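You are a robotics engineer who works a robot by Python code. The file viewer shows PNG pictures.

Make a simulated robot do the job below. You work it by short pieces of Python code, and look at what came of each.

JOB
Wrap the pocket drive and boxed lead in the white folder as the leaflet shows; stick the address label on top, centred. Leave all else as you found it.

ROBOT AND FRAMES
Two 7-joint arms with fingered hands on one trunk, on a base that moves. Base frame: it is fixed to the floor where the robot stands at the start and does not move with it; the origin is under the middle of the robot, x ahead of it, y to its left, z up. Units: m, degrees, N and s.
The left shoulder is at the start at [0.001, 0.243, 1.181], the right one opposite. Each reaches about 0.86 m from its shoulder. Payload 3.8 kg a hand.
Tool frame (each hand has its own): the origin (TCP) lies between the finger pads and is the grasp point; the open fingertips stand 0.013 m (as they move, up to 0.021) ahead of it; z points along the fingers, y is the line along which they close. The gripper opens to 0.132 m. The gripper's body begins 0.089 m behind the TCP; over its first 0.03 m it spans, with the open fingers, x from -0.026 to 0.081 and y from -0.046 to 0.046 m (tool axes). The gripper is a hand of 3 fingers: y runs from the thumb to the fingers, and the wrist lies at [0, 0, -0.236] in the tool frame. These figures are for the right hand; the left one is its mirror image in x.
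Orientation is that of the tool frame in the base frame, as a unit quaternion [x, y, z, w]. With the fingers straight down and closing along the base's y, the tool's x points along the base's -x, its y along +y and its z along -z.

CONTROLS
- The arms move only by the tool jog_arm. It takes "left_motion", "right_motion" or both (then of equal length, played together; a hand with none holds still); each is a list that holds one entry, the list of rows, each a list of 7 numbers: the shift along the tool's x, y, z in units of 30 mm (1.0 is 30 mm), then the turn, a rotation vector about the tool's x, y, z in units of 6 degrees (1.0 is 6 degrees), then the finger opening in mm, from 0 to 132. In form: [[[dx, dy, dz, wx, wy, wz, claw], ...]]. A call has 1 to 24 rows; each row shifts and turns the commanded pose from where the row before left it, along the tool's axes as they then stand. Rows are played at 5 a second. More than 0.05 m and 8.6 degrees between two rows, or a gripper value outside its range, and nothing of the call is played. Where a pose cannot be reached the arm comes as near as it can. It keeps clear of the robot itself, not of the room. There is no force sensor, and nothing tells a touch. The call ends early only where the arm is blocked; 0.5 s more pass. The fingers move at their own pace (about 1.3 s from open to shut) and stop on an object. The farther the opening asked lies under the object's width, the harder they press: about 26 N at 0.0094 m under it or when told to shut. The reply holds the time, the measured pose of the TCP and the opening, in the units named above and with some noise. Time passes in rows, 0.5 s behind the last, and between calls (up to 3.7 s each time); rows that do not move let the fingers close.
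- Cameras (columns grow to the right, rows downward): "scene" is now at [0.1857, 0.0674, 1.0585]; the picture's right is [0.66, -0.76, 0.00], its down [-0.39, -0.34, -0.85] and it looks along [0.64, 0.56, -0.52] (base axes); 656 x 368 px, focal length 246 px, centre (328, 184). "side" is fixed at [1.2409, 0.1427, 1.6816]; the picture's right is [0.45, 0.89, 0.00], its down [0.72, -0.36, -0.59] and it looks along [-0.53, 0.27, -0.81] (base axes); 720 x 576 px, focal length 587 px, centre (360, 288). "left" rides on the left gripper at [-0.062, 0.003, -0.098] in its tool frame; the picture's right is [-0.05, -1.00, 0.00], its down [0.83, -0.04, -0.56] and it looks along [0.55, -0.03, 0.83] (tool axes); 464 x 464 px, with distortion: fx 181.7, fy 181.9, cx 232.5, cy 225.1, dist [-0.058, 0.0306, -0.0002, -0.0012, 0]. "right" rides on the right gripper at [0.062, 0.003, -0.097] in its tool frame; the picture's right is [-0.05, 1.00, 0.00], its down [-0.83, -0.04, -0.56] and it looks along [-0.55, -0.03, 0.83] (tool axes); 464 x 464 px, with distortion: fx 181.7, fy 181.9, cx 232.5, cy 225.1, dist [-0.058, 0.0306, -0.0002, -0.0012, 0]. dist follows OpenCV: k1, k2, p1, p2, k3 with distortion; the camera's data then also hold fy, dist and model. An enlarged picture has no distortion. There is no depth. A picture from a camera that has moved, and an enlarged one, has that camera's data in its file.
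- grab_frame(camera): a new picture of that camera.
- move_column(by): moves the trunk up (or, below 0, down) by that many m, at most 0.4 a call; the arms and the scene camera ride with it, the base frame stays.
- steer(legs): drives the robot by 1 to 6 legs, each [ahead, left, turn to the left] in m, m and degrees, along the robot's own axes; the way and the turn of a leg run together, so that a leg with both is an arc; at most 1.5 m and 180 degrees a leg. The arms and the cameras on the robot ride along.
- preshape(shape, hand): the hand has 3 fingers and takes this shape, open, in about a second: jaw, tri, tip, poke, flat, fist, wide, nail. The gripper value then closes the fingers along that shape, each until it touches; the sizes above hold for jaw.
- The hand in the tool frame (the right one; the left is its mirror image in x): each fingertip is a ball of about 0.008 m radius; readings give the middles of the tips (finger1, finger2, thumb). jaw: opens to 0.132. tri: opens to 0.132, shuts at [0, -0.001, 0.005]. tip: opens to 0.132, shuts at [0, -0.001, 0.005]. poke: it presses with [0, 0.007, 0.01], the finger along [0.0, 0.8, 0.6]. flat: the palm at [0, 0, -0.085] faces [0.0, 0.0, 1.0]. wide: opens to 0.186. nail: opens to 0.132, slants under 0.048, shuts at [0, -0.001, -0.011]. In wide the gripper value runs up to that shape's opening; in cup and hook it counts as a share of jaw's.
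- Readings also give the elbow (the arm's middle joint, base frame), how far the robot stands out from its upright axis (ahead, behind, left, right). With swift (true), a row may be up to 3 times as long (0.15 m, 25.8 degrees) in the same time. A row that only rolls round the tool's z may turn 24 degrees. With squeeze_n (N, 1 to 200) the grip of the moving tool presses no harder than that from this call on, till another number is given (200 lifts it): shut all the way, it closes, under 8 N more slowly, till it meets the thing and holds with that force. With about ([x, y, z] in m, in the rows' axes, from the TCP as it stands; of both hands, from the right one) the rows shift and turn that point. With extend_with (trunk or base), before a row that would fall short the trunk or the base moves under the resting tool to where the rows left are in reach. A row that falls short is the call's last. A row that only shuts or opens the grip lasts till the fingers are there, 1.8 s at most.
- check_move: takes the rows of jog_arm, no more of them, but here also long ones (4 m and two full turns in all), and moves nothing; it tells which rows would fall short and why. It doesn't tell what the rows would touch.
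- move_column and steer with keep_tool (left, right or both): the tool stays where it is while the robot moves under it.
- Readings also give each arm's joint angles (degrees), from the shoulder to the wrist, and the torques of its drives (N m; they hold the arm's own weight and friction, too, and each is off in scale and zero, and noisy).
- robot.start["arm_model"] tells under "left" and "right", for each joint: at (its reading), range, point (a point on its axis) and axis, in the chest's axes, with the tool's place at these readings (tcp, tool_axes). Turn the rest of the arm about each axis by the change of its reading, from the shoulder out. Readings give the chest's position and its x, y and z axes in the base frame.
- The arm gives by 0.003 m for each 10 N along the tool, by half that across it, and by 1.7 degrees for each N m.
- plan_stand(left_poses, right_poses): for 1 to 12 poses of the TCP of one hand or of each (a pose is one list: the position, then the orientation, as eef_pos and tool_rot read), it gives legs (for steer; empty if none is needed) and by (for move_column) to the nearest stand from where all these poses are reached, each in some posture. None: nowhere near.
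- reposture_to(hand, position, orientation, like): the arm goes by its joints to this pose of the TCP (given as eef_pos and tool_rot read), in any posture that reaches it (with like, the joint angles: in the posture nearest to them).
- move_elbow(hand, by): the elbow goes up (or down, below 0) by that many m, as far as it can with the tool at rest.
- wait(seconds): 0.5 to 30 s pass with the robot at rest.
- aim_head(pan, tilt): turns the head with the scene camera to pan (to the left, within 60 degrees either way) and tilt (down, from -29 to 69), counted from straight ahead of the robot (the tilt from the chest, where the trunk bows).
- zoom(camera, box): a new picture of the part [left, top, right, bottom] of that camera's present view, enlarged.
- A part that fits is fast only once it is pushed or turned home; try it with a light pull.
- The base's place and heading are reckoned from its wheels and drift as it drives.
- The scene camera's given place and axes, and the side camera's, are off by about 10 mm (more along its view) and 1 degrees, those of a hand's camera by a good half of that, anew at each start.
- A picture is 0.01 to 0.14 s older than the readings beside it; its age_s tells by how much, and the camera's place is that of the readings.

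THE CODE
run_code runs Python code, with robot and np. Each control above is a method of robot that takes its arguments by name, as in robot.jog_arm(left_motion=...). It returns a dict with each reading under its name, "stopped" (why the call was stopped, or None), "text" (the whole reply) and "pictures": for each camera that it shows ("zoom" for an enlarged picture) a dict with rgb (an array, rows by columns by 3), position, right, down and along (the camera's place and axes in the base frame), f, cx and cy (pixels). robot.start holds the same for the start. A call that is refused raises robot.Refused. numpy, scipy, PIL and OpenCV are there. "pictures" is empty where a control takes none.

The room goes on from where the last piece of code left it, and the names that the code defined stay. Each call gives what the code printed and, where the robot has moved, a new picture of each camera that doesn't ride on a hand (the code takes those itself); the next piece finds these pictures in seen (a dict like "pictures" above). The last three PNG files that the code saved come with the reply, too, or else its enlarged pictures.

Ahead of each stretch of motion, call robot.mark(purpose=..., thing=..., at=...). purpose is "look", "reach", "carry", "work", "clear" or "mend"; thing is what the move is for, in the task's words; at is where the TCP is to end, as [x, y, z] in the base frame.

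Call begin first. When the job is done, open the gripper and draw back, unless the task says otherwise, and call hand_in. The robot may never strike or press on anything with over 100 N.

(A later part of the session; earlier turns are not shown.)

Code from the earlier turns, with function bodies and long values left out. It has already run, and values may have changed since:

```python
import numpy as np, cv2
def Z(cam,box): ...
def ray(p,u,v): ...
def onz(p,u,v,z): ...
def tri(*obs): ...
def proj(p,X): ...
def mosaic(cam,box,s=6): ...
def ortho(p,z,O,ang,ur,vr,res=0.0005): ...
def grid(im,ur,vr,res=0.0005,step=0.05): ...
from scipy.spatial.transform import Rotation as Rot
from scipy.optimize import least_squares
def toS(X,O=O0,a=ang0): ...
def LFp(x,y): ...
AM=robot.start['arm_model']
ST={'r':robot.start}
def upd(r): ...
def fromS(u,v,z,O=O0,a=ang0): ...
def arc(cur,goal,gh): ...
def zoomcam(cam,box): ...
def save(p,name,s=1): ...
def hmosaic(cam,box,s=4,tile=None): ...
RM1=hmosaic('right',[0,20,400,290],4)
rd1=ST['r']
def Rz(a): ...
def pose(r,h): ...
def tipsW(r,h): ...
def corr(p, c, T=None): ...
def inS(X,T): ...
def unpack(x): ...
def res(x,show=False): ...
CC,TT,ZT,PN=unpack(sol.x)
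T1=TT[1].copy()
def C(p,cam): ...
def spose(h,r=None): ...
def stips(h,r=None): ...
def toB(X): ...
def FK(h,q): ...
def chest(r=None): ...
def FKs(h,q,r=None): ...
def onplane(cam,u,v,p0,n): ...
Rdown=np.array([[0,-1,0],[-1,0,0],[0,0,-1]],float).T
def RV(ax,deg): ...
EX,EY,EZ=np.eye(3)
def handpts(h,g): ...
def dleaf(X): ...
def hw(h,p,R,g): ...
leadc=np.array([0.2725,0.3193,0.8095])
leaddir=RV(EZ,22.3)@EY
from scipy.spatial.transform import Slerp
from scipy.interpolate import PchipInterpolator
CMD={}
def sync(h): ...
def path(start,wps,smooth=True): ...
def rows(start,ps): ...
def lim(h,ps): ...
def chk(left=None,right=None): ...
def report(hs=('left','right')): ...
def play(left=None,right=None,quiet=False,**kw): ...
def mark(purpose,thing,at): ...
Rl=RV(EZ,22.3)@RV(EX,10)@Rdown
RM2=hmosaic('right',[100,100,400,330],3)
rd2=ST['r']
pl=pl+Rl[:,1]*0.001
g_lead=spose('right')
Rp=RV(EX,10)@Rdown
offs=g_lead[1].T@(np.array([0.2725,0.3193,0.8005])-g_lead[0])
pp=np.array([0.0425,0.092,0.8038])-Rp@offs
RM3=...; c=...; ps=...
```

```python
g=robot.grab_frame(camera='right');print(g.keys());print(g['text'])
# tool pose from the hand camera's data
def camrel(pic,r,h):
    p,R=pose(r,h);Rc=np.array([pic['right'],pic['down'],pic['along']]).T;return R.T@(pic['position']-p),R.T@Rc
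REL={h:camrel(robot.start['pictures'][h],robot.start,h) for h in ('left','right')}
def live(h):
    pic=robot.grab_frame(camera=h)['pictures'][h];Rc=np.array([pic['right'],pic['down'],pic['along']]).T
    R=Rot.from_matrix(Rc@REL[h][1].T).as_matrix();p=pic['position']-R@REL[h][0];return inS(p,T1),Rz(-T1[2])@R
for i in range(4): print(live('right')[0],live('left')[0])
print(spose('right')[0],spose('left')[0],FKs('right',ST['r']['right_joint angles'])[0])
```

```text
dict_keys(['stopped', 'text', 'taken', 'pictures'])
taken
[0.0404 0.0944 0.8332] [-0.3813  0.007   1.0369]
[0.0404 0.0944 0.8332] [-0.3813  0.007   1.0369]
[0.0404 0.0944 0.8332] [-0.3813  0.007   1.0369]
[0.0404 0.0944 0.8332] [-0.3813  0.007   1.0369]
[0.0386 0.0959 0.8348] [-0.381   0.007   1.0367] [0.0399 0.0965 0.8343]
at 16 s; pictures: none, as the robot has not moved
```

```python
import re,ast,time
def ctips(h,row):
    t=robot.check_move(**{h+'_motion':[[row]]})['text']
    m=re.search(r'base frame\): (\[\[.*\]\])',t)
    return (np.array(ast.literal_eval(m.group(1))) if m else None),t
t0=time.time()
for row in ([0,0,0,0,0,0,0],[0,0,-30,0,0,0,0]):
    a,t=ctips('right',row);print(t)
    if a is not None: print(inS(a,T1))
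print(time.time()-t0)
tp=np.array(ST['r']['right_fingertips'])
for nm,(p,R) in dict(live=live('right'),meas=spose('right'),cmd=CMD['right'][:2]).items(): print(nm);print(p+tp@R.T)
```

```text
every row is in reach
right fingertips at the last pose, as now bent (base frame): [[0.454, 0.347, 0.828], [0.449, 0.37, 0.833], [0.514, 0.373, 0.832]]
[[0.008  0.0863 0.828 ]
 [0.0084 0.1098 0.833 ]
 [0.0724 0.098  0.832 ]]
right hand would fall short: row 1 (row 1: joint 5, 6 at its end (1 is at the shoulder); short by 0.288 m and 0.0 degrees; no clear posture reaches the last pose from here; with extend_with the robot looks for a place from which the rows are in reach)
right fingertips at the last pose, as now bent (base frame): [[0.487, 0.191, 1.714], [0.482, 0.214, 1.718], [0.547, 0.217, 1.717]]
[[ 0.0047 -0.0731  1.714 ]
 [ 0.005  -0.0496  1.718 ]
 [ 0.069  -0.0615  1.717 ]]
1.3346588611602783
live
[[0.0084 0.0829 0.8258]
 [0.0088 0.1074 0.8296]
 [0.0723 0.0951 0.8301]]
meas
[[0.0067 0.0843 0.8275]
 [0.007  0.1088 0.8313]
 [0.0705 0.0966 0.8316]]
cmd
[[0.0102 0.0853 0.8283]
 [0.0106 0.1098 0.832 ]
 [0.0741 0.0975 0.8325]]
at 16 s; pictures: scene, side
```

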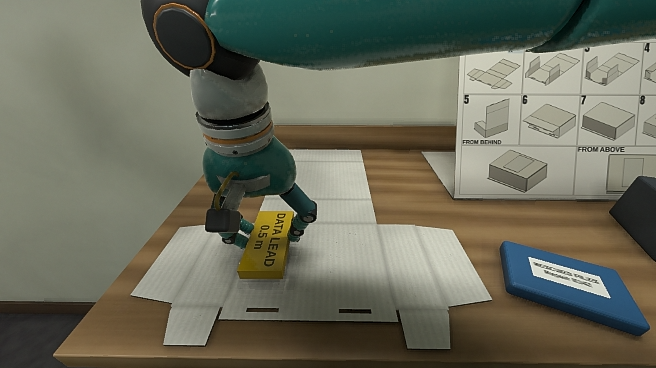

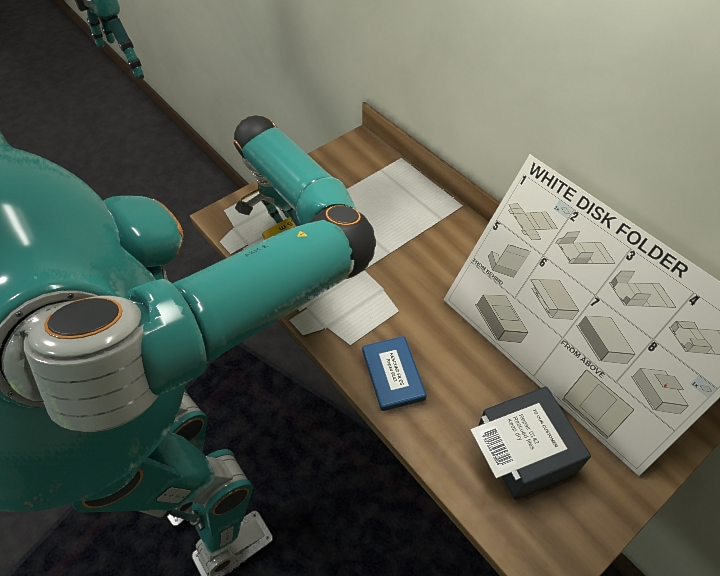

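```python
def csync(h,show=True):
    L=50;A=[ctips(h,[*d,0,0,0,0])[0] for d in ([L,0,0],[-L,0,0],[0,0,L],[0,0,-L])]
    A=[inS(a,T1).mean(0) for a in A]
    x=A[0]-A[1];z=A[2]-A[3];x/=np.linalg.norm(x);z/=np.linalg.norm(z)
    R=Rot.from_matrix(np.array([x,np.cross(z,x),z]).T).as_matrix()
    p=np.mean(A,0)-R@np.array(ST['r'][h+'_fingertips']).mean(0)
    if show: print(h,'csync dp',(p-CMD[h][0])*1000,'dR',np.degrees(Rot.from_matrix(R@CMD[h][1].T).as_rotvec()).round(2))
    CMD[h]=(p,R,CMD[h][2])
csync('right');csync('left')
pp=np.array([0.0425,0.0975,0.8212])
play(right=path(CMD['right'],[(pp,Rp,None,3)]))
mark('clear','boxed lead',pp+[0,0,0.04])
play(right=path(CMD['right'],[(None,None,0.066,1),(pp+[0.004,0,0.04],None,0.08,2)],smooth=False),quiet=True)
Rd=RV(EZ,-24.2)@Rdown;pd=np.array([0.3973,0.046,0.8005+0.0115+0.005])
mark('reach','pocket drive',pd)
play(right=path(CMD['right'],[(pd+[-0.03,0,0.06],Rd,0.132,9),(pd+[0,0,0.03],Rd,0.132,3)]))
csync('right')
RM4=hmosaic('right',[60,60,420,330],3);c=C(RM4,'right')
save(grid(ortho(c,0.821,[0.3973,0.046],np.radians(-24.2),(-0.1,0.1),(-0.07,0.07),0.0003),(-0.1,0.1),(-0.07,0.07),0.0003,0.02),'b.png')
```

```text
right csync dp [-2.0518  0.4718 -0.0616] dR [ 0.2  -0.2  -0.08]
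left csync dp [-1.3376  0.1886 -0.7647] dR [ 0.07 -0.09 -0.04]
["right joints allow a turn about the tool's z of: [220.0, -170.0]"]
right p [0.0422 0.0975 0.823 ] err [-0.3006  0.0169  1.8   ] rot [-0.1  0.1  0.1] gap 0.0463 q [81.3, 14.9, -79.1, 82.5, 64.9, -81.1, -4.6] tq [17.1, 2.04, 4.81, 0.65, -0.32, 0.14, 0.07]
["right joints allow a turn about the tool's z of: [210.0, -170.0]"]
Traceback (most recent call last):
  File "code20", line 16, in <module>
    play(right=path(CMD['right'],[(pd+[-0.03,0,0.06],Rd,0.132,9),(pd+[0,0,0.03],Rd,0.132,3)]))
    ~~~~^^^^^^^^^^^^^^^^^^^^^^^^^^^^^^^^^^^^^^^^^^^^^^^^^^^^^^^^^^^^^^^^^^^^^^^^^^^^^^^^^^^^^^
  File "code15", line 38, in play
    P_[h]+= [P_[h][-1]]*(n-len(P_[h]));a,b,_=lim(h,P_[h]);assert a<=0.05 and b<=8.6,(h,a,b)
                                                                 ^^^^^^^^^^^^^^^^^^
AssertionError: ('right', np.float64(0.054), np.float64(2.91))
at 19 s; pictures: scene, side
```

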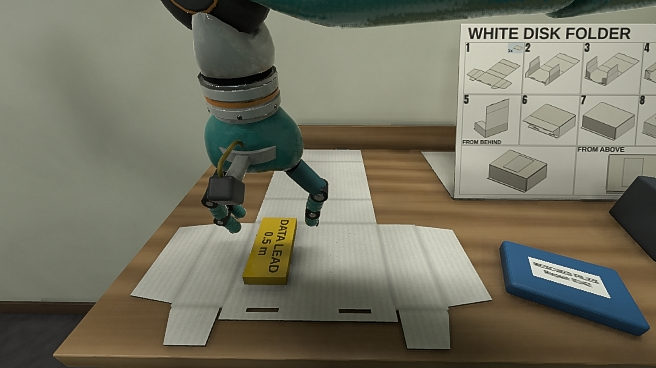

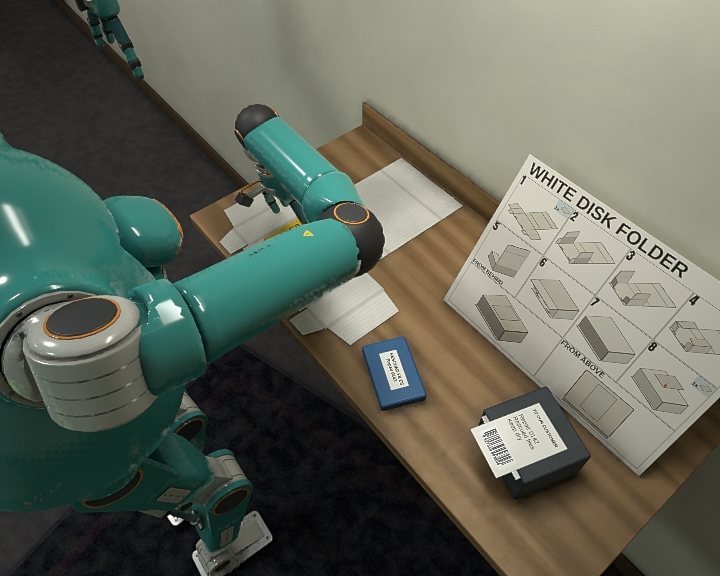

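```python
ps=path(CMD['right'],[(pd+[-0.03,0,0.06],Rd,0.132,11),(pd+[0,0,0.03],Rd,0.132,3)]);chk(right=ps)
play(right=ps)
RM4=hmosaic('right',[60,60,420,330],3);c=C(RM4,'right')
save(grid(ortho(c,0.821,[0.3973,0.046],np.radians(-24.2),(-0.1,0.1),(-0.07,0.07),0.0003),(-0.1,0.1),(-0.07,0.07),0.0003,0.02),'b.png')
s=C(mosaic('scene',[200,190,420,330],4),'scene')
save(grid(ortho(s,0.8197,[0,0],0,(-0.04,0.14),(0,0.18),0.0003),(-0.04,0.14),(0,0.18),0.0003,0.02),'a.png')
csync('right')
```

```text
every row is in reach
right fingertips at the last pose, as now bent (base frame): [[0.793, 0.394, 0.841], [0.799, 0.417, 0.841], [0.891, 0.387, 0.843]]
["right joints allow a turn about the tool's z of: [180.0, -160.0]"]
right p [0.3976 0.0461 0.8474] err [0.3206 0.0852 0.4   ] rot [0.1 0.1 0.2] gap 0.1303 q [62.7, 73.4, -69.6, 116.7, 78.8, -75.9, -7.8] tq [12.92, 5.99, 4.87, 0.81, -0.17, 0.03, 0.13]
right csync dp [ 0.4476 -0.071   0.1305] dR [-0.06  0.04  0.05]
at 23 s; pictures: scene, side, b.png, a.png
```

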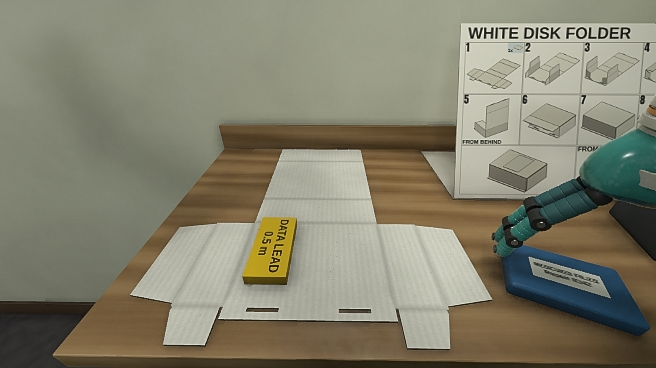

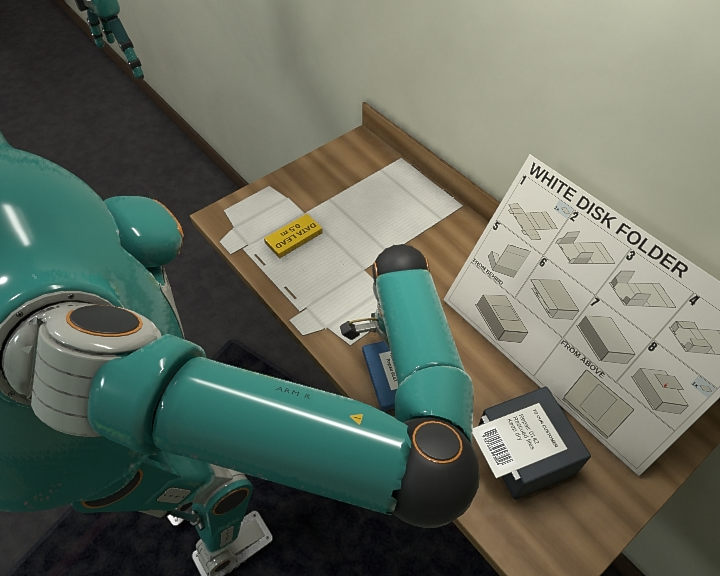

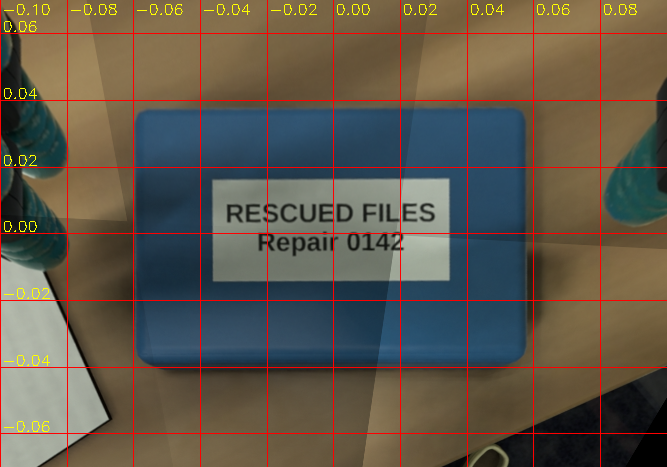

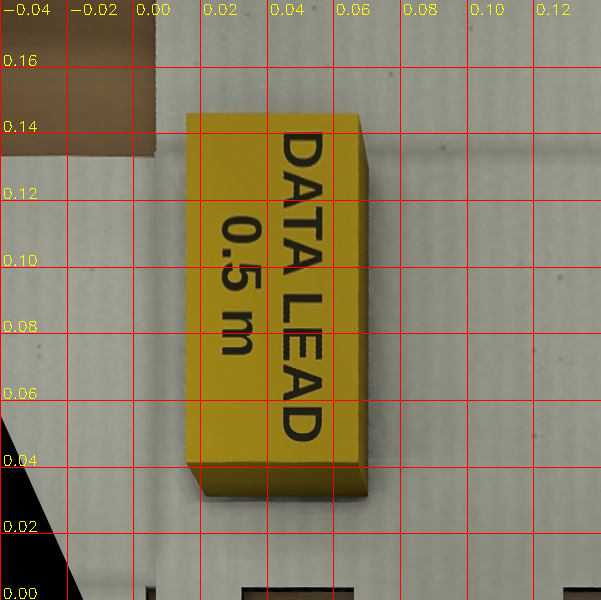

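```python
pd=np.array([0.3968,0.0473,0.8168])
play(right=path(CMD['right'],[(pd,Rd,0.132,3),(None,None,0.0,1)],smooth=False),squeeze_n=22)
print(stips('right'))
if 0.108<ST['r']['right_finger_gap']<0.122:
    Rq=RV(EZ,-90)@Rdown;pq=np.array([0.114,0.0855,0.8168+0.0036])
    ps=path(CMD['right'],[(pd+[-0.005,0,0.03],Rd,None,2),(pq+[0.025,0,0.04],Rq,None,10),(pq+[0,0,0.012],Rq,None,3)])
    chk(right=ps);mark('carry','pocket drive',pq)
    play(right=ps)
    RM5=hmosaic('right',[60,60,420,330],3);c=C(RM5,'right')
    save(grid(ortho(c,0.821+0.0156,[0,0],0,(0.04,0.2),(0,0.18),0.0003),(0.04,0.2),(0,0.18),0.0003,0.02),'b.png')
    save(mosaic('scene',[200,150,460,340],4),'a.png')
```

```text
["right joints allow a turn about the tool's z of: [180.0, -160.0]"]
right p [0.3962 0.0481 0.8156] err [-0.568   0.7529 -1.2   ] rot [ 0.2 -0.1  0.2] gap 0.1154 q [60.3, 70.7, -71.0, 114.0, 75.3, -73.8, -7.9] tq [13.18, 6.15, 4.62, 0.71, -0.06, 0.3, 0.09]
[[0.3319 0.0636 0.8099]
 [0.3415 0.0851 0.8102]
 [0.456  0.0209 0.8103]]
every row is in reach
right fingertips at the last pose, as now bent (base frame): [[0.531, 0.431, 0.827], [0.554, 0.436, 0.827], [0.572, 0.306, 0.827]]
["right joints allow a turn about the tool's z of: [110.0, -250.0]"]
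right p [0.1137 0.087  0.8334] err [-0.3243  1.4746  1.    ] rot [ 0.   0.2 -0.1] gap 0.1152 q [74.6, 25.1, -70.2, 89.2, 71.0, -88.2, 76.9] tq [17.79, 3.2, 5.76, 1.84, -0.22, 0.17, 0.11]
at 28 s; pictures: scene, side, b.png, a.png
```

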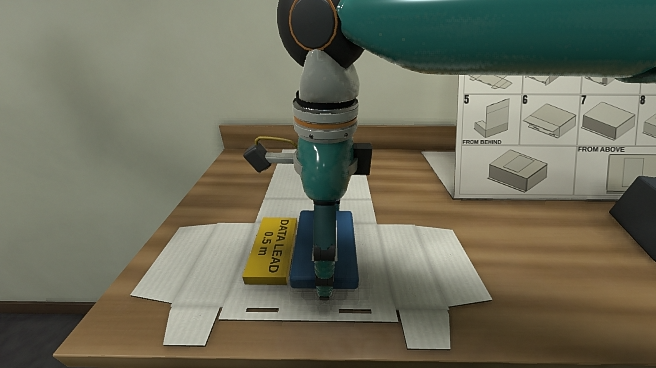

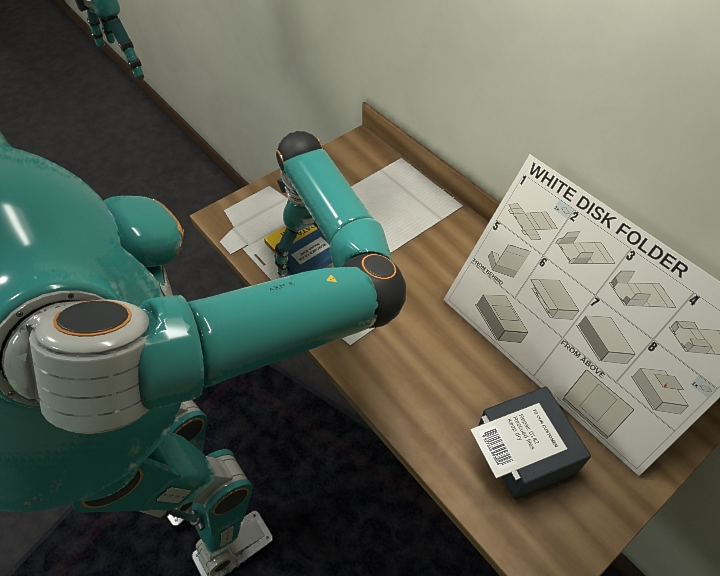

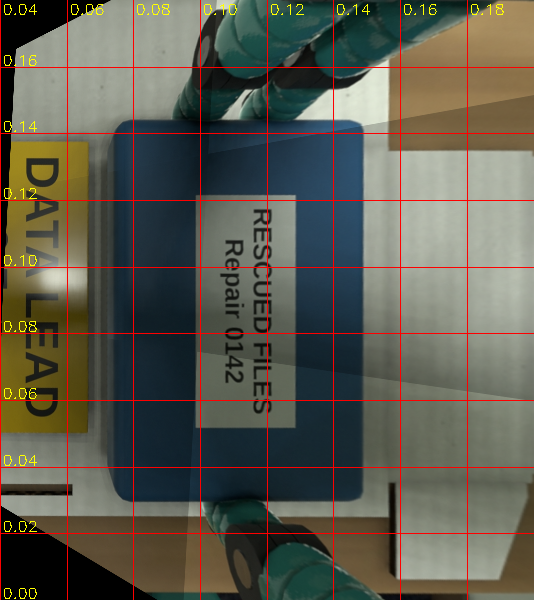

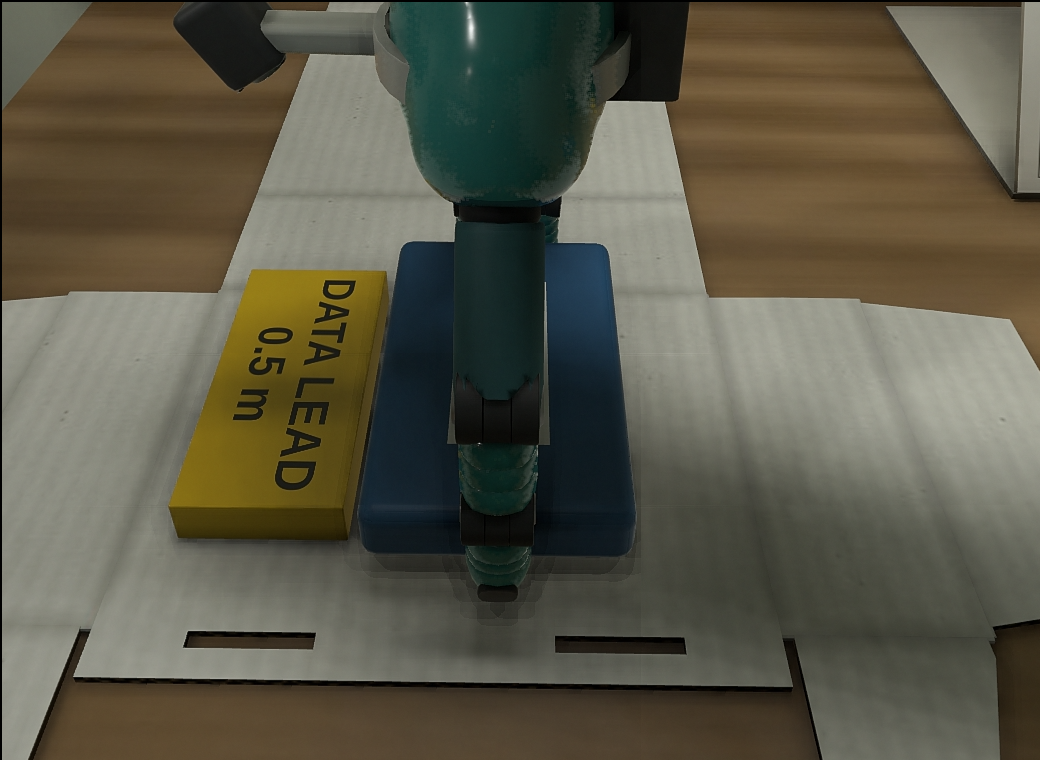

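```python
def toolpt(pic,px,x,h='right'):
    c=corr(pic,CC[h]);o,d=ray(c,*px)
    Rc=np.array([pic['right'],pic['down'],pic['along']]).T;R=Rc@REL[h][1].T;p=pic['position']-R@REL[h][0]
    o=R.T@(o-p);d=R.T@d;return o+d*(x-o[0])/d[0]
print(REL)
for nm,pic,px,x in [('132 fDIP',RM1,(1500,725),.021),('132 tDIP',RM1,(351,851),.0095),('71 fDIP',RM2,(722,296),.021),('71 fPIP',RM2,(900,424),.0225),('71 tDIP',RM2,(101,389),.0095),('46 fDIP',RM3,(786,419),.021),('46 fPIP',RM3,(972,535),.0225),('46 tDIP',RM3,(280,508),.0095),('46 tPIP',RM3,(60,640),.012)]:
    print(nm,toolpt(pic,px,x))
print(rd2['right_fingertips'],rd1['right_fingertips'])
print(CMD['left'])
def Rside(h,tilt,pitch=0,yaw=0):
    # thumb outside and lowest, hand leaning outward by tilt, wrist toward the robot by pitch
    if h=='right': return RV(EZ,yaw)@RV(EX,pitch)@RV(EY,tilt)@Rdown
    return RV(EZ,-yaw)@RV(EX,pitch)@RV(EY,-tilt)@RV(EZ,180)@Rdown
print(Rside('left',40),Rside('right',40))
for sg in (1,-1):
    Rm=RV(EY,-20)@RV(EZ,90*sg)@Rdown
    ps=path(CMD['left'],[([-0.25,0.05,0.96],Rm,0.07,12),([-0.10,0.082,0.86],Rside('left',40),0.07,12)]);print(sg,lim('left',ps));chk(left=ps)
```

```text
{'left': (array([-0.0623,  0.004 , -0.0975]), array([[-0.0507,  0.8307,  0.5543],
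       [-0.9987, -0.0426, -0.0275],
       [ 0.0008, -0.5551,  0.8318]])), 'right': (array([ 0.0611,  0.0038, -0.0974]), array([[-0.0496, -0.8303, -0.5552],
       [ 0.9988, -0.0419, -0.0264],
       [-0.0015, -0.5558,  0.8313]]))}
132 fDIP [ 0.021   0.067  -0.0233]
132 tDIP [ 0.0095 -0.0673 -0.0201]
71 fDIP [ 0.021   0.0526 -0.0202]
71 fPIP [ 0.0225  0.0533 -0.0534]
71 tDIP [ 0.0095 -0.0455 -0.0201]
46 fDIP [ 0.021   0.0445 -0.0189]
46 fPIP [ 0.0225  0.05   -0.051 ]
46 tDIP [ 0.0095 -0.0364 -0.0194]
46 tPIP [ 0.012  -0.0498 -0.0501]
[[0.0118, 0.0426, 0.006], [-0.0119, 0.0426, 0.0054], [-0.0002, -0.0451, 0.0039]] [[0.0117, 0.0734, 0.0056], [-0.0118, 0.074, 0.0048], [-0.0003, -0.0744, 0.0044]]
(array([-0.3821,  0.0073,  1.036 ]), array([[ 0.0008, -1.    ,  0.0001],
       [-1.    , -0.0008, -0.0001],
       [ 0.0001, -0.0001, -1.    ]]), 0.132)
[[ 0.      0.766   0.6428]
 [ 1.     -0.      0.    ]
 [ 0.      0.6428 -0.766 ]] [[ 0.     -0.766  -0.6428]
 [-1.      0.      0.    ]
 [ 0.      0.6428 -0.766 ]]
1 (np.float64(0.0163), np.float64(7.64), 24)
left hand would fall short: row 21, 22, 23, 24 (row 21: joint 1, 2 at its end (1 is at the shoulder); short by 0.017 m and 8.0 degrees; another posture of the arm reaches the last pose; with extend_with the robot looks for a place from which the rows are in reach)
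left fingertips at the last pose, as now bent (base frame): [[0.411, 0.32, 0.904], [0.406, 0.343, 0.904], [0.297, 0.306, 0.809]]
-1 (np.float64(0.0163), np.float64(7.65), 24)
left hand would fall short: row 13, 14, 15, 16, 17, 18, 19, 20, 21, 22, 23, 24 (row 13: joint 1, 7 at its end (1 is at the shoulder); short by 0.009 m and 5.0 degrees; another posture of the arm reaches the last pose; with extend_with the robot looks for a place from which the rows are in reach)
left fingertips at the last pose, as now bent (base frame): [[0.411, 0.32, 0.904], [0.405, 0.343, 0.904], [0.296, 0.306, 0.809]]
at 28 s; pictures: scene, side
```

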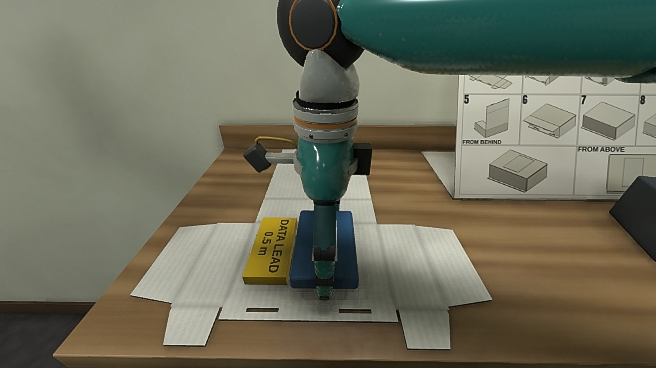

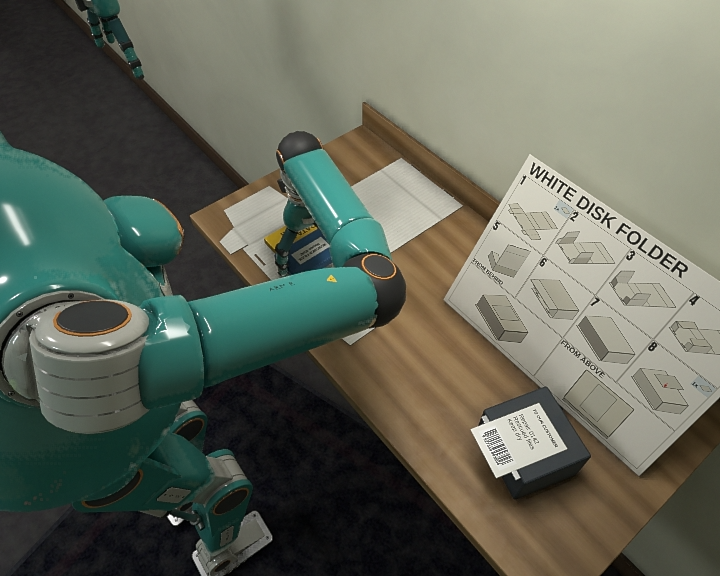

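```python
def IK(h,p,R,q0,elbow=None,w=0.002):
    rg=np.array(AM[h]['range'])
    def f(q):
        a,B,pts=FKs(h,q);e=[*(a-p)*10,*Rot.from_matrix(B@R.T).as_rotvec()*2]
        if elbow is not None: e+=list((pts[3]-elbow)*0.1)
        else: e+=list((q-q0)*w*0.05)
        return e
    q0=np.clip(np.array(q0,float),rg[:,0]+1,rg[:,1]-1)
    s=least_squares(f,q0,bounds=(rg[:,0],rg[:,1]));a,B,pts=FKs(h,s.x)
    return s.x,np.linalg.norm(a-p),pts
THUMB70=np.array([0,-0.0445,0.004])
def tcp_for(tip,R,t=THUMB70): return np.asarray(tip,float)-R@t
for tilt in (45,):
    RR=Rside('right',tilt);RL=Rside('left',tilt)
    pr=tcp_for([0.3065+0.009,0.0826,0.812],RR);pL=tcp_for([-0.114-0.009,0.0826,0.812],RL)
    for ez in (1.0,1.1,1.2):
        q,e,pts=IK('right',pr,RR,[60,50,-60,100,70,-70,0],elbow=np.array([0.58,-0.15,ez]));print('R',q.round(0),e,pts[3])
    rng=np.random.default_rng(0);rg=np.array(AM['left']['range']);seenq=[]
    for i in range(25):
        q,e,pts=IK('left',pL+[0,0,0.06],RL,rng.uniform(rg[:,0],rg[:,1]),elbow=np.array([-0.33,-0.12,1.13]))
        if e<0.002 and not any(np.abs(q-s).max()<8 for s in seenq): seenq.append(q);print('L',q.round(0),round(e,4),pts[3])
print(ST['r']['left_joint angles'])
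```

```text
R [ 30.  51. -26.  99.  95. -72. -62.] 3.4011473667592126e-06 [ 0.5928 -0.1819  1.0009]
R [ 47.  67. -57. 100. 115. -51. -68.] 2.3816038198370585e-06 [ 0.6247 -0.1486  1.0959]
R [ 76.  71. -99. 100. 145. -34. -89.] 2.009918404702794e-06 [ 0.6094 -0.1044  1.1875]
L [ 113.    6.  147.  101.  -87.  -96. -170.] 0.0 [-0.0374  0.0005  1.2534]
L [ 49.  77. -54. 102. -55.  56. 107.] 0.0 [-0.4048 -0.1703  1.1436]
L [ 49.  77. -54. 102. 125. -56. -73.] 0.0 [-0.4048 -0.1703  1.1436]
L [113.   6. 147. 101.  93.  96.  10.] 0.0 [-0.0373  0.0005  1.2534]
[-3.4, 128.3, -6.9, 101.4, -53.6, 67.4, -86.0]
at 28 s; pictures: none, as the robot has not moved
```

```python
pq=np.array([0.1145,0.0845,0.8190])
play(right=path(CMD['right'],[(pq,Rq,None,3)]))
mark('clear','pocket drive',pq+[0,0,0.045])
play(right=path(CMD['right'],[(None,None,0.132,1),(pq+[0.0,0,0.045],None,0.132,2)],smooth=False))
def RL_(tilt,pitch=0,yaw=0): return RV(EZ,-yaw)@RV(EX,pitch)@RV(EY,-tilt)@Rdown   # left, fingers outside and lowest
def RR_(tilt,pitch=0,yaw=0): return RV(EZ,yaw)@RV(EX,pitch)@RV(EY,tilt)@Rdown     # right, thumb outside and lowest
def FING(g): return np.array([0,g/2+0.0073,0.0055])
def THUM(g): return np.array([0,-g/2-0.009,0.004])
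vm=0.0826
RR=RR_(41);RL=RL_(28)
pr=tcp_for([0.3065+0.012,vm,0.812+0.012],RR,THUM(0.07));pL=tcp_for([-0.114-0.012,vm,0.812+0.012],RL,FING(0.09))
psR=path(CMD['right'],[(pr+[-0.03,0,0.035],RV(EY,30)@RV(EZ,-15)@Rdown,0.08,11),(pr,RR,0.07,4)])
psL=path(CMD['left'],[(pL+[-0.03,-0.005,0.045],RL_(22),0.095,11),(pL,RL,0.09,4)])
print(lim('right',psR),lim('left',psL));chk(left=psL,right=psR)
print(min((X[:,2]-rr).min() for X,rr in (hw('right',*s) for s in psR)))
for s in psR: X,rr=hw('right',*s);i=np.argmin(X[:,2]-rr);print(X[i])
```

```text
["right joints allow a turn about the tool's z of: [120.0, -250.0]"]
right p [0.1132 0.0858 0.8197] err [-1.3149  1.2543  0.7   ] rot [-0.1  0.4 -0.1] gap 0.1152 q [73.4, 24.6, -70.9, 88.3, 69.9, -87.0, 76.5] tq [15.78, 2.4, 4.84, 1.77, 0.09, 0.08, -0.02]
["right joints allow a turn about the tool's z of: [110.0, -250.0]"]
right p [0.1145 0.0867 0.8617] err [ 0.0293  2.1724 -2.3   ] rot [ 0.2  0.3 -0.1] gap 0.132 q [77.0, 26.4, -69.1, 91.4, 73.8, -90.1, 78.2] tq [17.07, 2.54, 5.44, 0.83, -0.09, -0.02, -0.03]
(np.float64(0.018), np.float64(7.27), 15) (np.float64(0.0396), np.float64(2.0), 15)
left hand would fall short: row 12, 13, 14, 15 (row 12: joint 1, 2 at its end (1 is at the shoulder); short by 0.016 m and 1.0 degrees; another posture of the arm reaches the last pose; with extend_with the robot looks for a place from which the rows are in reach)
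left fingertips at the last pose, as now bent (base frame): [[0.303, 0.32, 0.814], [0.308, 0.297, 0.814], [0.433, 0.338, 0.885]]
right fingertips at the last pose, as now bent (base frame): [[0.672, 0.382, 0.9], [0.667, 0.406, 0.9], [0.781, 0.42, 0.803]]
0.8154013494487679
[0.1393 0.0132 0.8633]
[0.1625 0.0169 0.8663]
[0.1841 0.0214 0.8681]
[0.204  0.0266 0.869 ]
[0.2222 0.0324 0.8691]
[0.2386 0.0385 0.8686]
[0.2533 0.0449 0.8678]
[0.2663 0.0514 0.8666]
[0.2776 0.0579 0.8654]
[0.2874 0.0642 0.8643]
[0.2956 0.0702 0.8634]
[0.3025 0.0735 0.8586]
[0.3083 0.0767 0.849 ]
[0.3131 0.0797 0.8367]
[0.3171 0.0826 0.8239]
at 31 s; pictures: scene, side
```

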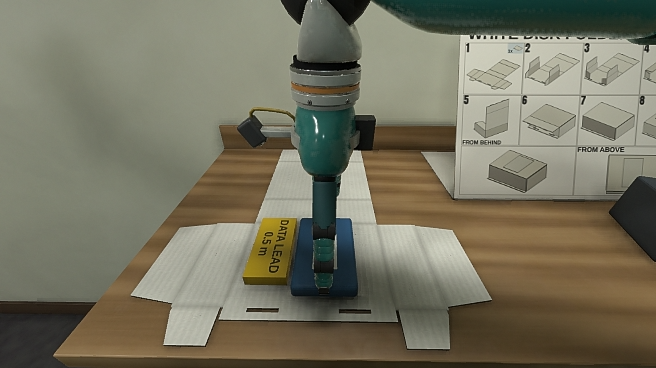

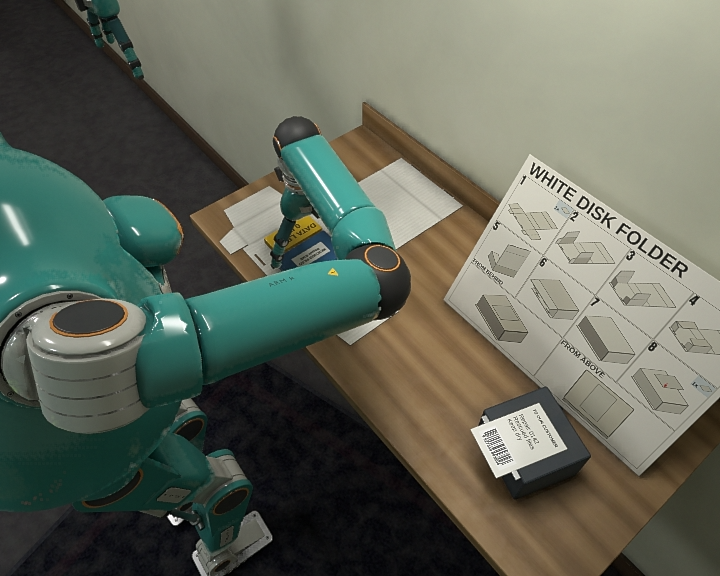

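```python
def quatB(R): return [float(x) for x in Rot.from_matrix(Rz(T1[2])@R).as_quat()]
pLa=pL+[-0.03,-0.005,0.055];RLa=RL_(24)
q,e,pts=IK('left',pLa,RLa,[49,70,-54,102,-55,56,-73],elbow=np.array([-0.36,-0.12,1.15]));print(q,e,pts[3])
mark('reach','white folder: side flaps',pL)
r=upd(robot.reposture_to(hand='left',position=[float(x) for x in toB(pLa)],orientation=quatB(RLa),like=[float(x) for x in q]))
CMD['left']=(pLa,RLa,0.132);csync('left');csync('right');report()
psR=path(CMD['right'],[(pr+[-0.03,0,0.035],RV(EY,30)@RV(EZ,-15)@Rdown,0.08,11),(pr,RR,0.07,4)])
psL=path(CMD['left'],[(pL,RL,0.09,15)])
chk(left=psL,right=psR)
```

```text
[ 54.6747  75.3138 -52.2128 109.0672 -79.274   68.5895 -49.3852] 4.773044669336074e-06 [-0.3964 -0.1531  1.1539]
left csync dp [-0.1567  0.1795 -0.0095] dR [ 0.    0.   -0.01]
right csync dp [0.1959 0.4008 0.1353] dR [-0.    0.   -0.02]
left p [-0.1117  0.0781  0.9078] err [ 0.909   0.3398 -0.6001] rot [ 0.1  0.3 -0. ] gap 0.132 q [54.3, 74.8, -51.5, 109.3, -80.2, 69.1, -48.7] tq [9.68, 8.07, 6.45, 0.71, 0.39, -0.4, -0.03]
right p [0.1126 0.0861 0.8614] err [-2.0496  1.1847 -2.7353] rot [-0.  -0.2  0.1] gap 0.132 q [77.3, 26.1, -69.3, 91.0, 73.9, -90.4, 78.2] tq [17.7, 2.73, 5.24, 1.48, -0.18, 0.03, 0.11]
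every row is in reach
left fingertips at the last pose, as now bent (base frame): [[0.303, 0.32, 0.814], [0.309, 0.296, 0.814], [0.433, 0.338, 0.885]]
right fingertips at the last pose, as now bent (base frame): [[0.672, 0.382, 0.9], [0.667, 0.405, 0.9], [0.78, 0.419, 0.803]]
at 34 s; pictures: scene, side
```

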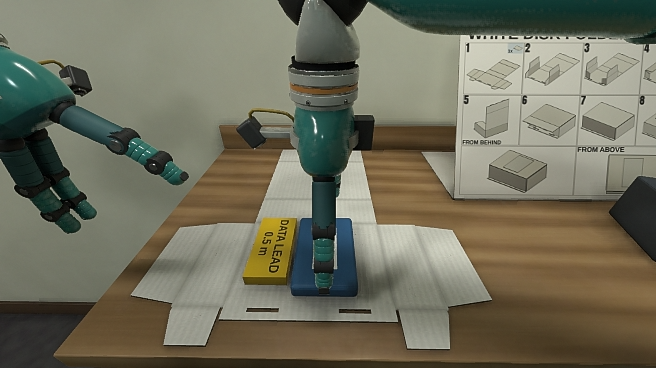

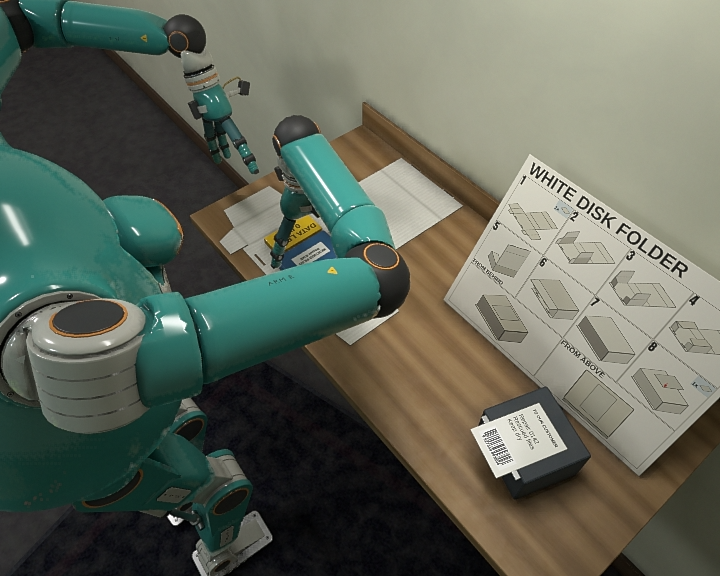

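```python
play(left=psL,right=psR)
print(stips('left'),stips('right'))
def sview(pts,name,half=0.035,cam='scene',s=6):
    base=C(robot.grab_frame(camera=cam)['pictures'][cam],cam);W,H=(656,368) if cam=='scene' else (720,576)
    uv=proj(base,np.array(pts));l,t=np.floor(uv.min(0)-half*1000).astype(int);r,b=np.ceil(uv.max(0)+half*1000).astype(int)
    box=[int(max(l,0)),int(max(t,0)),int(min(r,W)),int(min(b,H))]
    m=C(mosaic(cam,box,s),cam)
    if name: save(m,name)
    return m
VA=sview(stips('left')[:2],'a.png',0.06);VB=sview(stips('right')[2:],'b.png',0.06)
print(proj(VA,stips('left')),proj(VB,stips('right')))
RM6=C(hmosaic('right',[80,120,260,290],6),'right');save(RM6,'c.png')
```

```text
["left joints allow a turn about the tool's z of: [120.0, -220.0]", "right joints allow a turn about the tool's z of: [270.0, -110.0]"]
left p [-0.0828  0.0823  0.8528] err [-0.3491 -0.3486 -0.6096] rot [0.1 0.2 0.1] gap 0.0899 q [50.0, 68.0, -53.7, 105.0, -83.7, 62.9, -51.2] tq [10.36, 8.15, 6.02, 1.73, 0.34, -0.38, -0.02]
right p [0.2872 0.0827 0.8554] err [-0.766   0.0848 -0.4854] rot [ 0.1 -0.  -0. ] gap 0.0683 q [45.0, 65.2, -50.6, 101.9, 106.2, -56.4, -60.7] tq [13.44, 7.23, 4.73, 1.52, 0.16, 0.43, 0.16]
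[[-0.1271  0.094   0.8235]
 [-0.1276  0.0699  0.8241]
 [-0.0329  0.0818  0.8737]] [[0.252  0.0706 0.8792]
 [0.2528 0.0945 0.879 ]
 [0.3174 0.0828 0.8245]]
[[436.5837 362.1939]
 [362.8017 444.7342]
 [764.4045 235.3613]] [[149.6709 212.532 ]
 [107.861  131.8128]
 [363.8753 363.3615]]
at 37 s; pictures: scene, side, a.png, b.png, c.png
```

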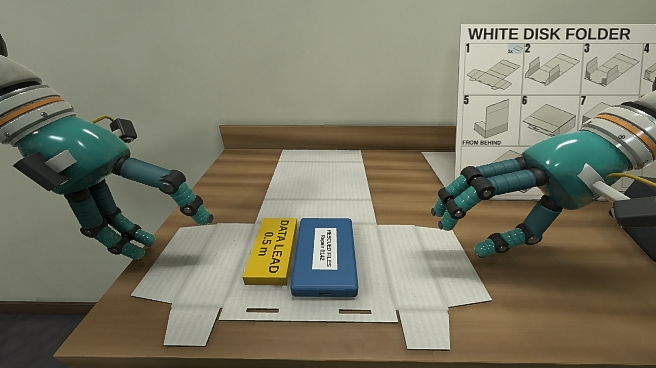

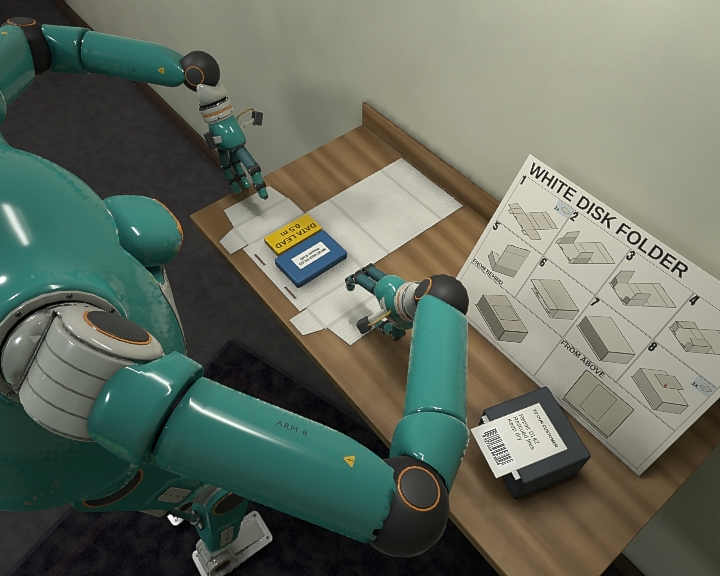

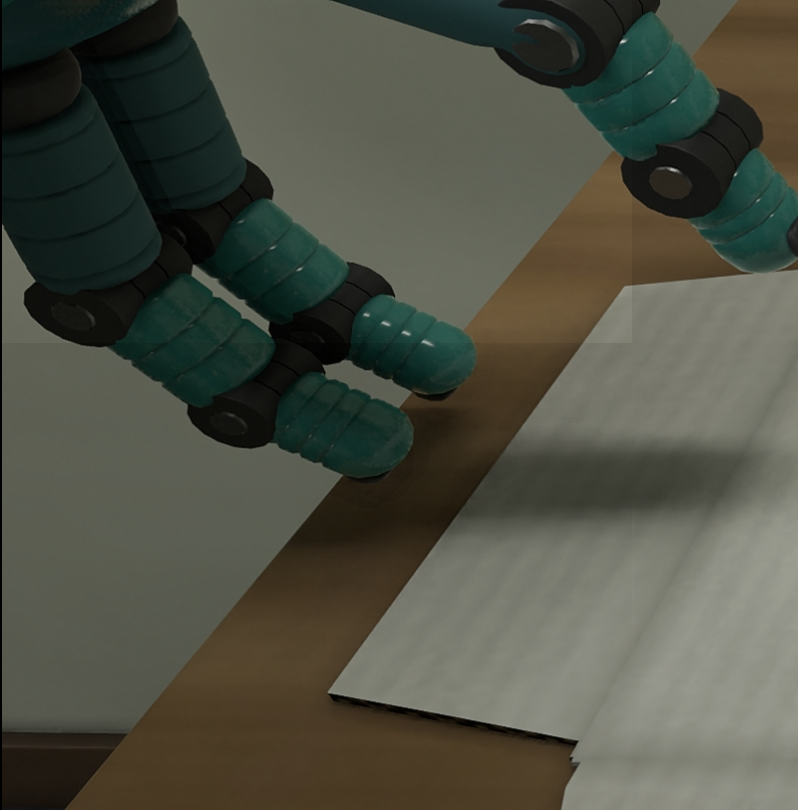

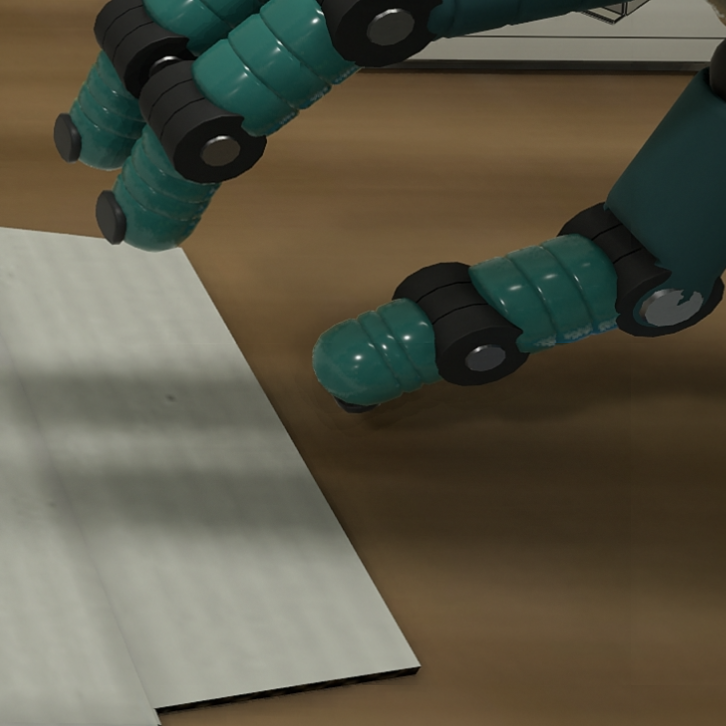

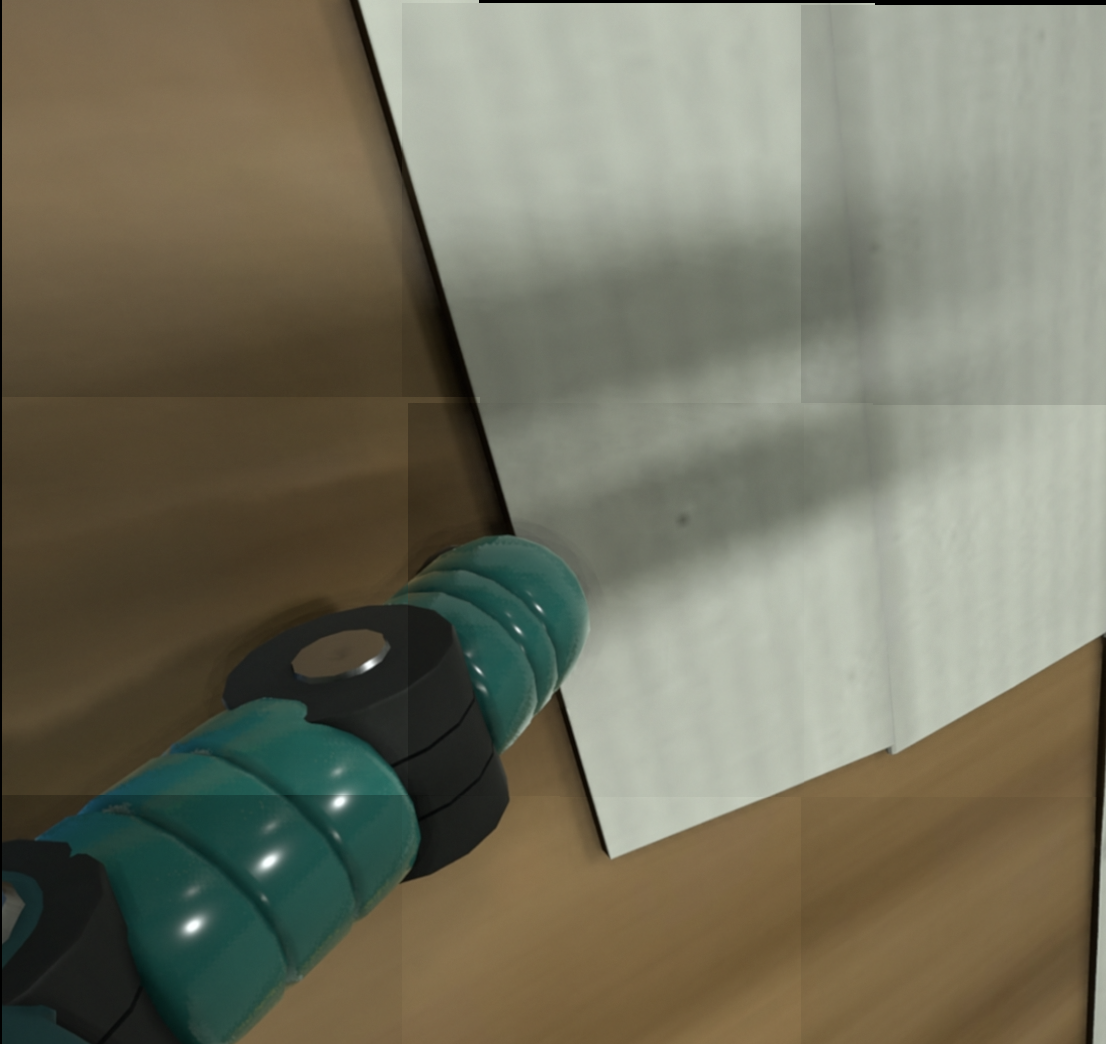

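```python
tl=stips('left');tr=stips('right')
def slant(cam,px,tip,dv):
    d=onplane(cam,*px,tip+[0,dv,0],EY)-tip;return d,np.degrees(np.arctan2(abs(d[0]),d[2])),np.hypot(d[0],d[2])
print(slant(VA,(229,423),tl[1],-0.0095),slant(VA,(73,315),tl[1],-0.011))
print(slant(VB,(486,358),tr[2],-0.0095),slant(VB,(671,306),tr[2],-0.012))
print('left thumb',slant(VA,(670,183),tl[2],-0.0095),'right finger',slant(VB,(221,151),tr[0],-0.0095))
# board thickness at the right flap's back corner
a=onz(RM6,611,857,0.8035);print(a)
for t in (0.002,0.003,0.004): print(t,proj(RM6,a-[0,0,t]))
a=onz(VB,300,686,0.8035)
for t in (0.002,0.003,0.004): print(t,proj(VB,a-[0,0,t]))
print(VB['rgb'][680:702,300].mean(1));print(RM6['rgb'][760,560:595].mean(1))
a=onz(RM6,583,760,0.8035)
for t in (0.002,0.003,0.004): print(t,proj(RM6,a-[0,0,t]))
print('nails',onplane(VB,355,412,tr[2]+[0,-0.005,0],EY)-tr[2],onplane(VA,368,483,tl[1]+[0,-0.005,0],EY)-tl[1])
print('edges',onz(VB,420,666,0.8035),onz(VB,182,248,0.8035),onz(VA,329,693,0.8035),onz(VA,625,286,0.8035))
```

```text
(array([-0.0131, -0.0095,  0.0175]), np.float64(36.99424779914567), np.float64(0.021853479168396545)) (array([-0.0264, -0.011 ,  0.0488]), np.float64(28.411066789994077), np.float64(0.05548797067393529))
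(array([ 0.0158, -0.0095,  0.0126]), np.float64(51.36090801052014), np.float64(0.020240939740741662)) (array([ 0.0435, -0.012 ,  0.0308]), np.float64(54.6711758639783), np.float64(0.05334511479551655))
left thumb (array([-0.0075, -0.0095,  0.0214]), np.float64(19.28632551448532), np.float64(0.022686141624765444)) right finger (array([ 0.0025, -0.0095,  0.0235]), np.float64(6.072687795859769), np.float64(0.02358725237709629))
[0.3077 0.1371 0.8035]
0.002 [604.8338 850.2046]
0.003 [601.787  846.8469]
0.004 [598.7642 843.5156]
0.002 [296.5989 691.8925]
0.003 [294.9084 694.8213]
0.004 [293.2245 697.7387]
[162.6667 161.6667 161.6667 164.6667 134.3333  62.      19.      17.3333  12.       5.6667   1.3333   1.      31.6667  49.6667  51.6667  59.6667  62.6667
  64.      67.      67.      67.3333  68.6667]
[ 71.      71.      71.      70.3333  69.6667  69.3333  68.3333  66.6667  64.6667  62.      58.6667  56.3333  54.      55.      50.3333  34.6667  15.3333
   9.3333   9.      12.      48.6667 107.3333 156.6667 175.     179.3333 181.3333 182.6667 182.6667 182.6667 181.6667 181.6667 181.6667 181.3333 180.3333
 181.    ]
0.002 [576.663  753.5733]
0.003 [573.5344 750.4004]
0.004 [570.4319 747.254 ]
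nails [-0.0011 -0.005  -0.0098] [ 0.0018 -0.005  -0.0061]
edges [0.3067 0.0262 0.8035] [0.3069 0.1392 0.8035] [-0.1142  0.0263  0.8035] [-0.1145  0.1396  0.8035]
at 37 s; pictures: none, as the robot has not moved
```

```python
csync('left');csync('right')
tL=np.array(ST['r']['left_fingertips'])[:2].mean(0);tR=np.array(ST['r']['right_fingertips'])[2];print(tL,tR)
RR=RR_(34);RL=RL_(37);UC=0.0962
def both(pts,smooth=False,**kw):
    """pts: (distance from the box middle, v, z, rows) of the working fingertip, mirrored"""
    L=path(CMD['left'],[(tcp_for([UC-d,v,z],RL,tL),RL,None,n) for d,v,z,n in pts],smooth)
    R=path(CMD['right'],[(tcp_for([UC+d,v,z],RR,tR),RR,None,n) for d,v,z,n in pts],smooth)
    r=play(left=L,right=R,**kw);print('tips',stips('left')[:2],stips('right')[2]);return r
mark('work','white folder: side walls',tcp_for([UC+0.2085,vm,0.8105],RR,tR))
both([(0.218,vm,0.815,3),(0.217,vm,0.8105,2),(0.2085,vm,0.8105,4)])
print(ST['r']['left_fingertips'],ST['r']['right_fingertips'])
VA=sview(stips('left')[:2],'a.png',0.045);VB=sview(stips('right')[2:],'b.png',0.045)
RM6=C(hmosaic('right',[100,150,230,270],6),'right');save(RM6,'c.png')
```

```text
left csync dp [ 0.177  -0.2332 -0.0088] dR [ 0.   -0.04  0.  ]
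right csync dp [-0.473  -0.0314 -0.4687] dR [-0.02 -0.05 -0.04]
[0.0003 0.053  0.0048] [-0.0001 -0.0431  0.0035]
["left joints allow a turn about the tool's z of: [110.0, -240.0]", "right joints allow a turn about the tool's z of: [220.0, -120.0]"]
left p [-0.0766  0.0836  0.8453] err [-3.7271  0.7334 -0.9296] rot [-0.1  0.5 -0. ] gap 0.0916 q [44.8, 67.1, -50.4, 101.3, -76.1, 59.1, -60.6] tq [10.25, 4.56, 5.18, 2.49, 0.87, -0.84, -0.01]
right p [0.273  0.0828 0.8391] err [2.082  0.3065 1.5972] rot [ 0.1 -0.6  0. ] gap 0.0702 q [49.7, 62.5, -55.6, 103.9, 95.7, -57.8, -50.0] tq [11.98, 4.92, 3.88, 1.96, 0.49, 0.63, 0.08]
tips [[-0.1186  0.0956  0.8083]
 [-0.1183  0.0723  0.8094]] [0.3083 0.0829 0.8108]
[[-0.0121, 0.0558, 0.0047], [0.0112, 0.0549, 0.0041], [0.0005, -0.0539, 0.0048]] [[0.0121, 0.0422, 0.0051], [-0.0119, 0.0422, 0.0051], [0.0, -0.045, 0.0042]]
at 39 s; pictures: scene, side, a.png, b.png, c.png
```

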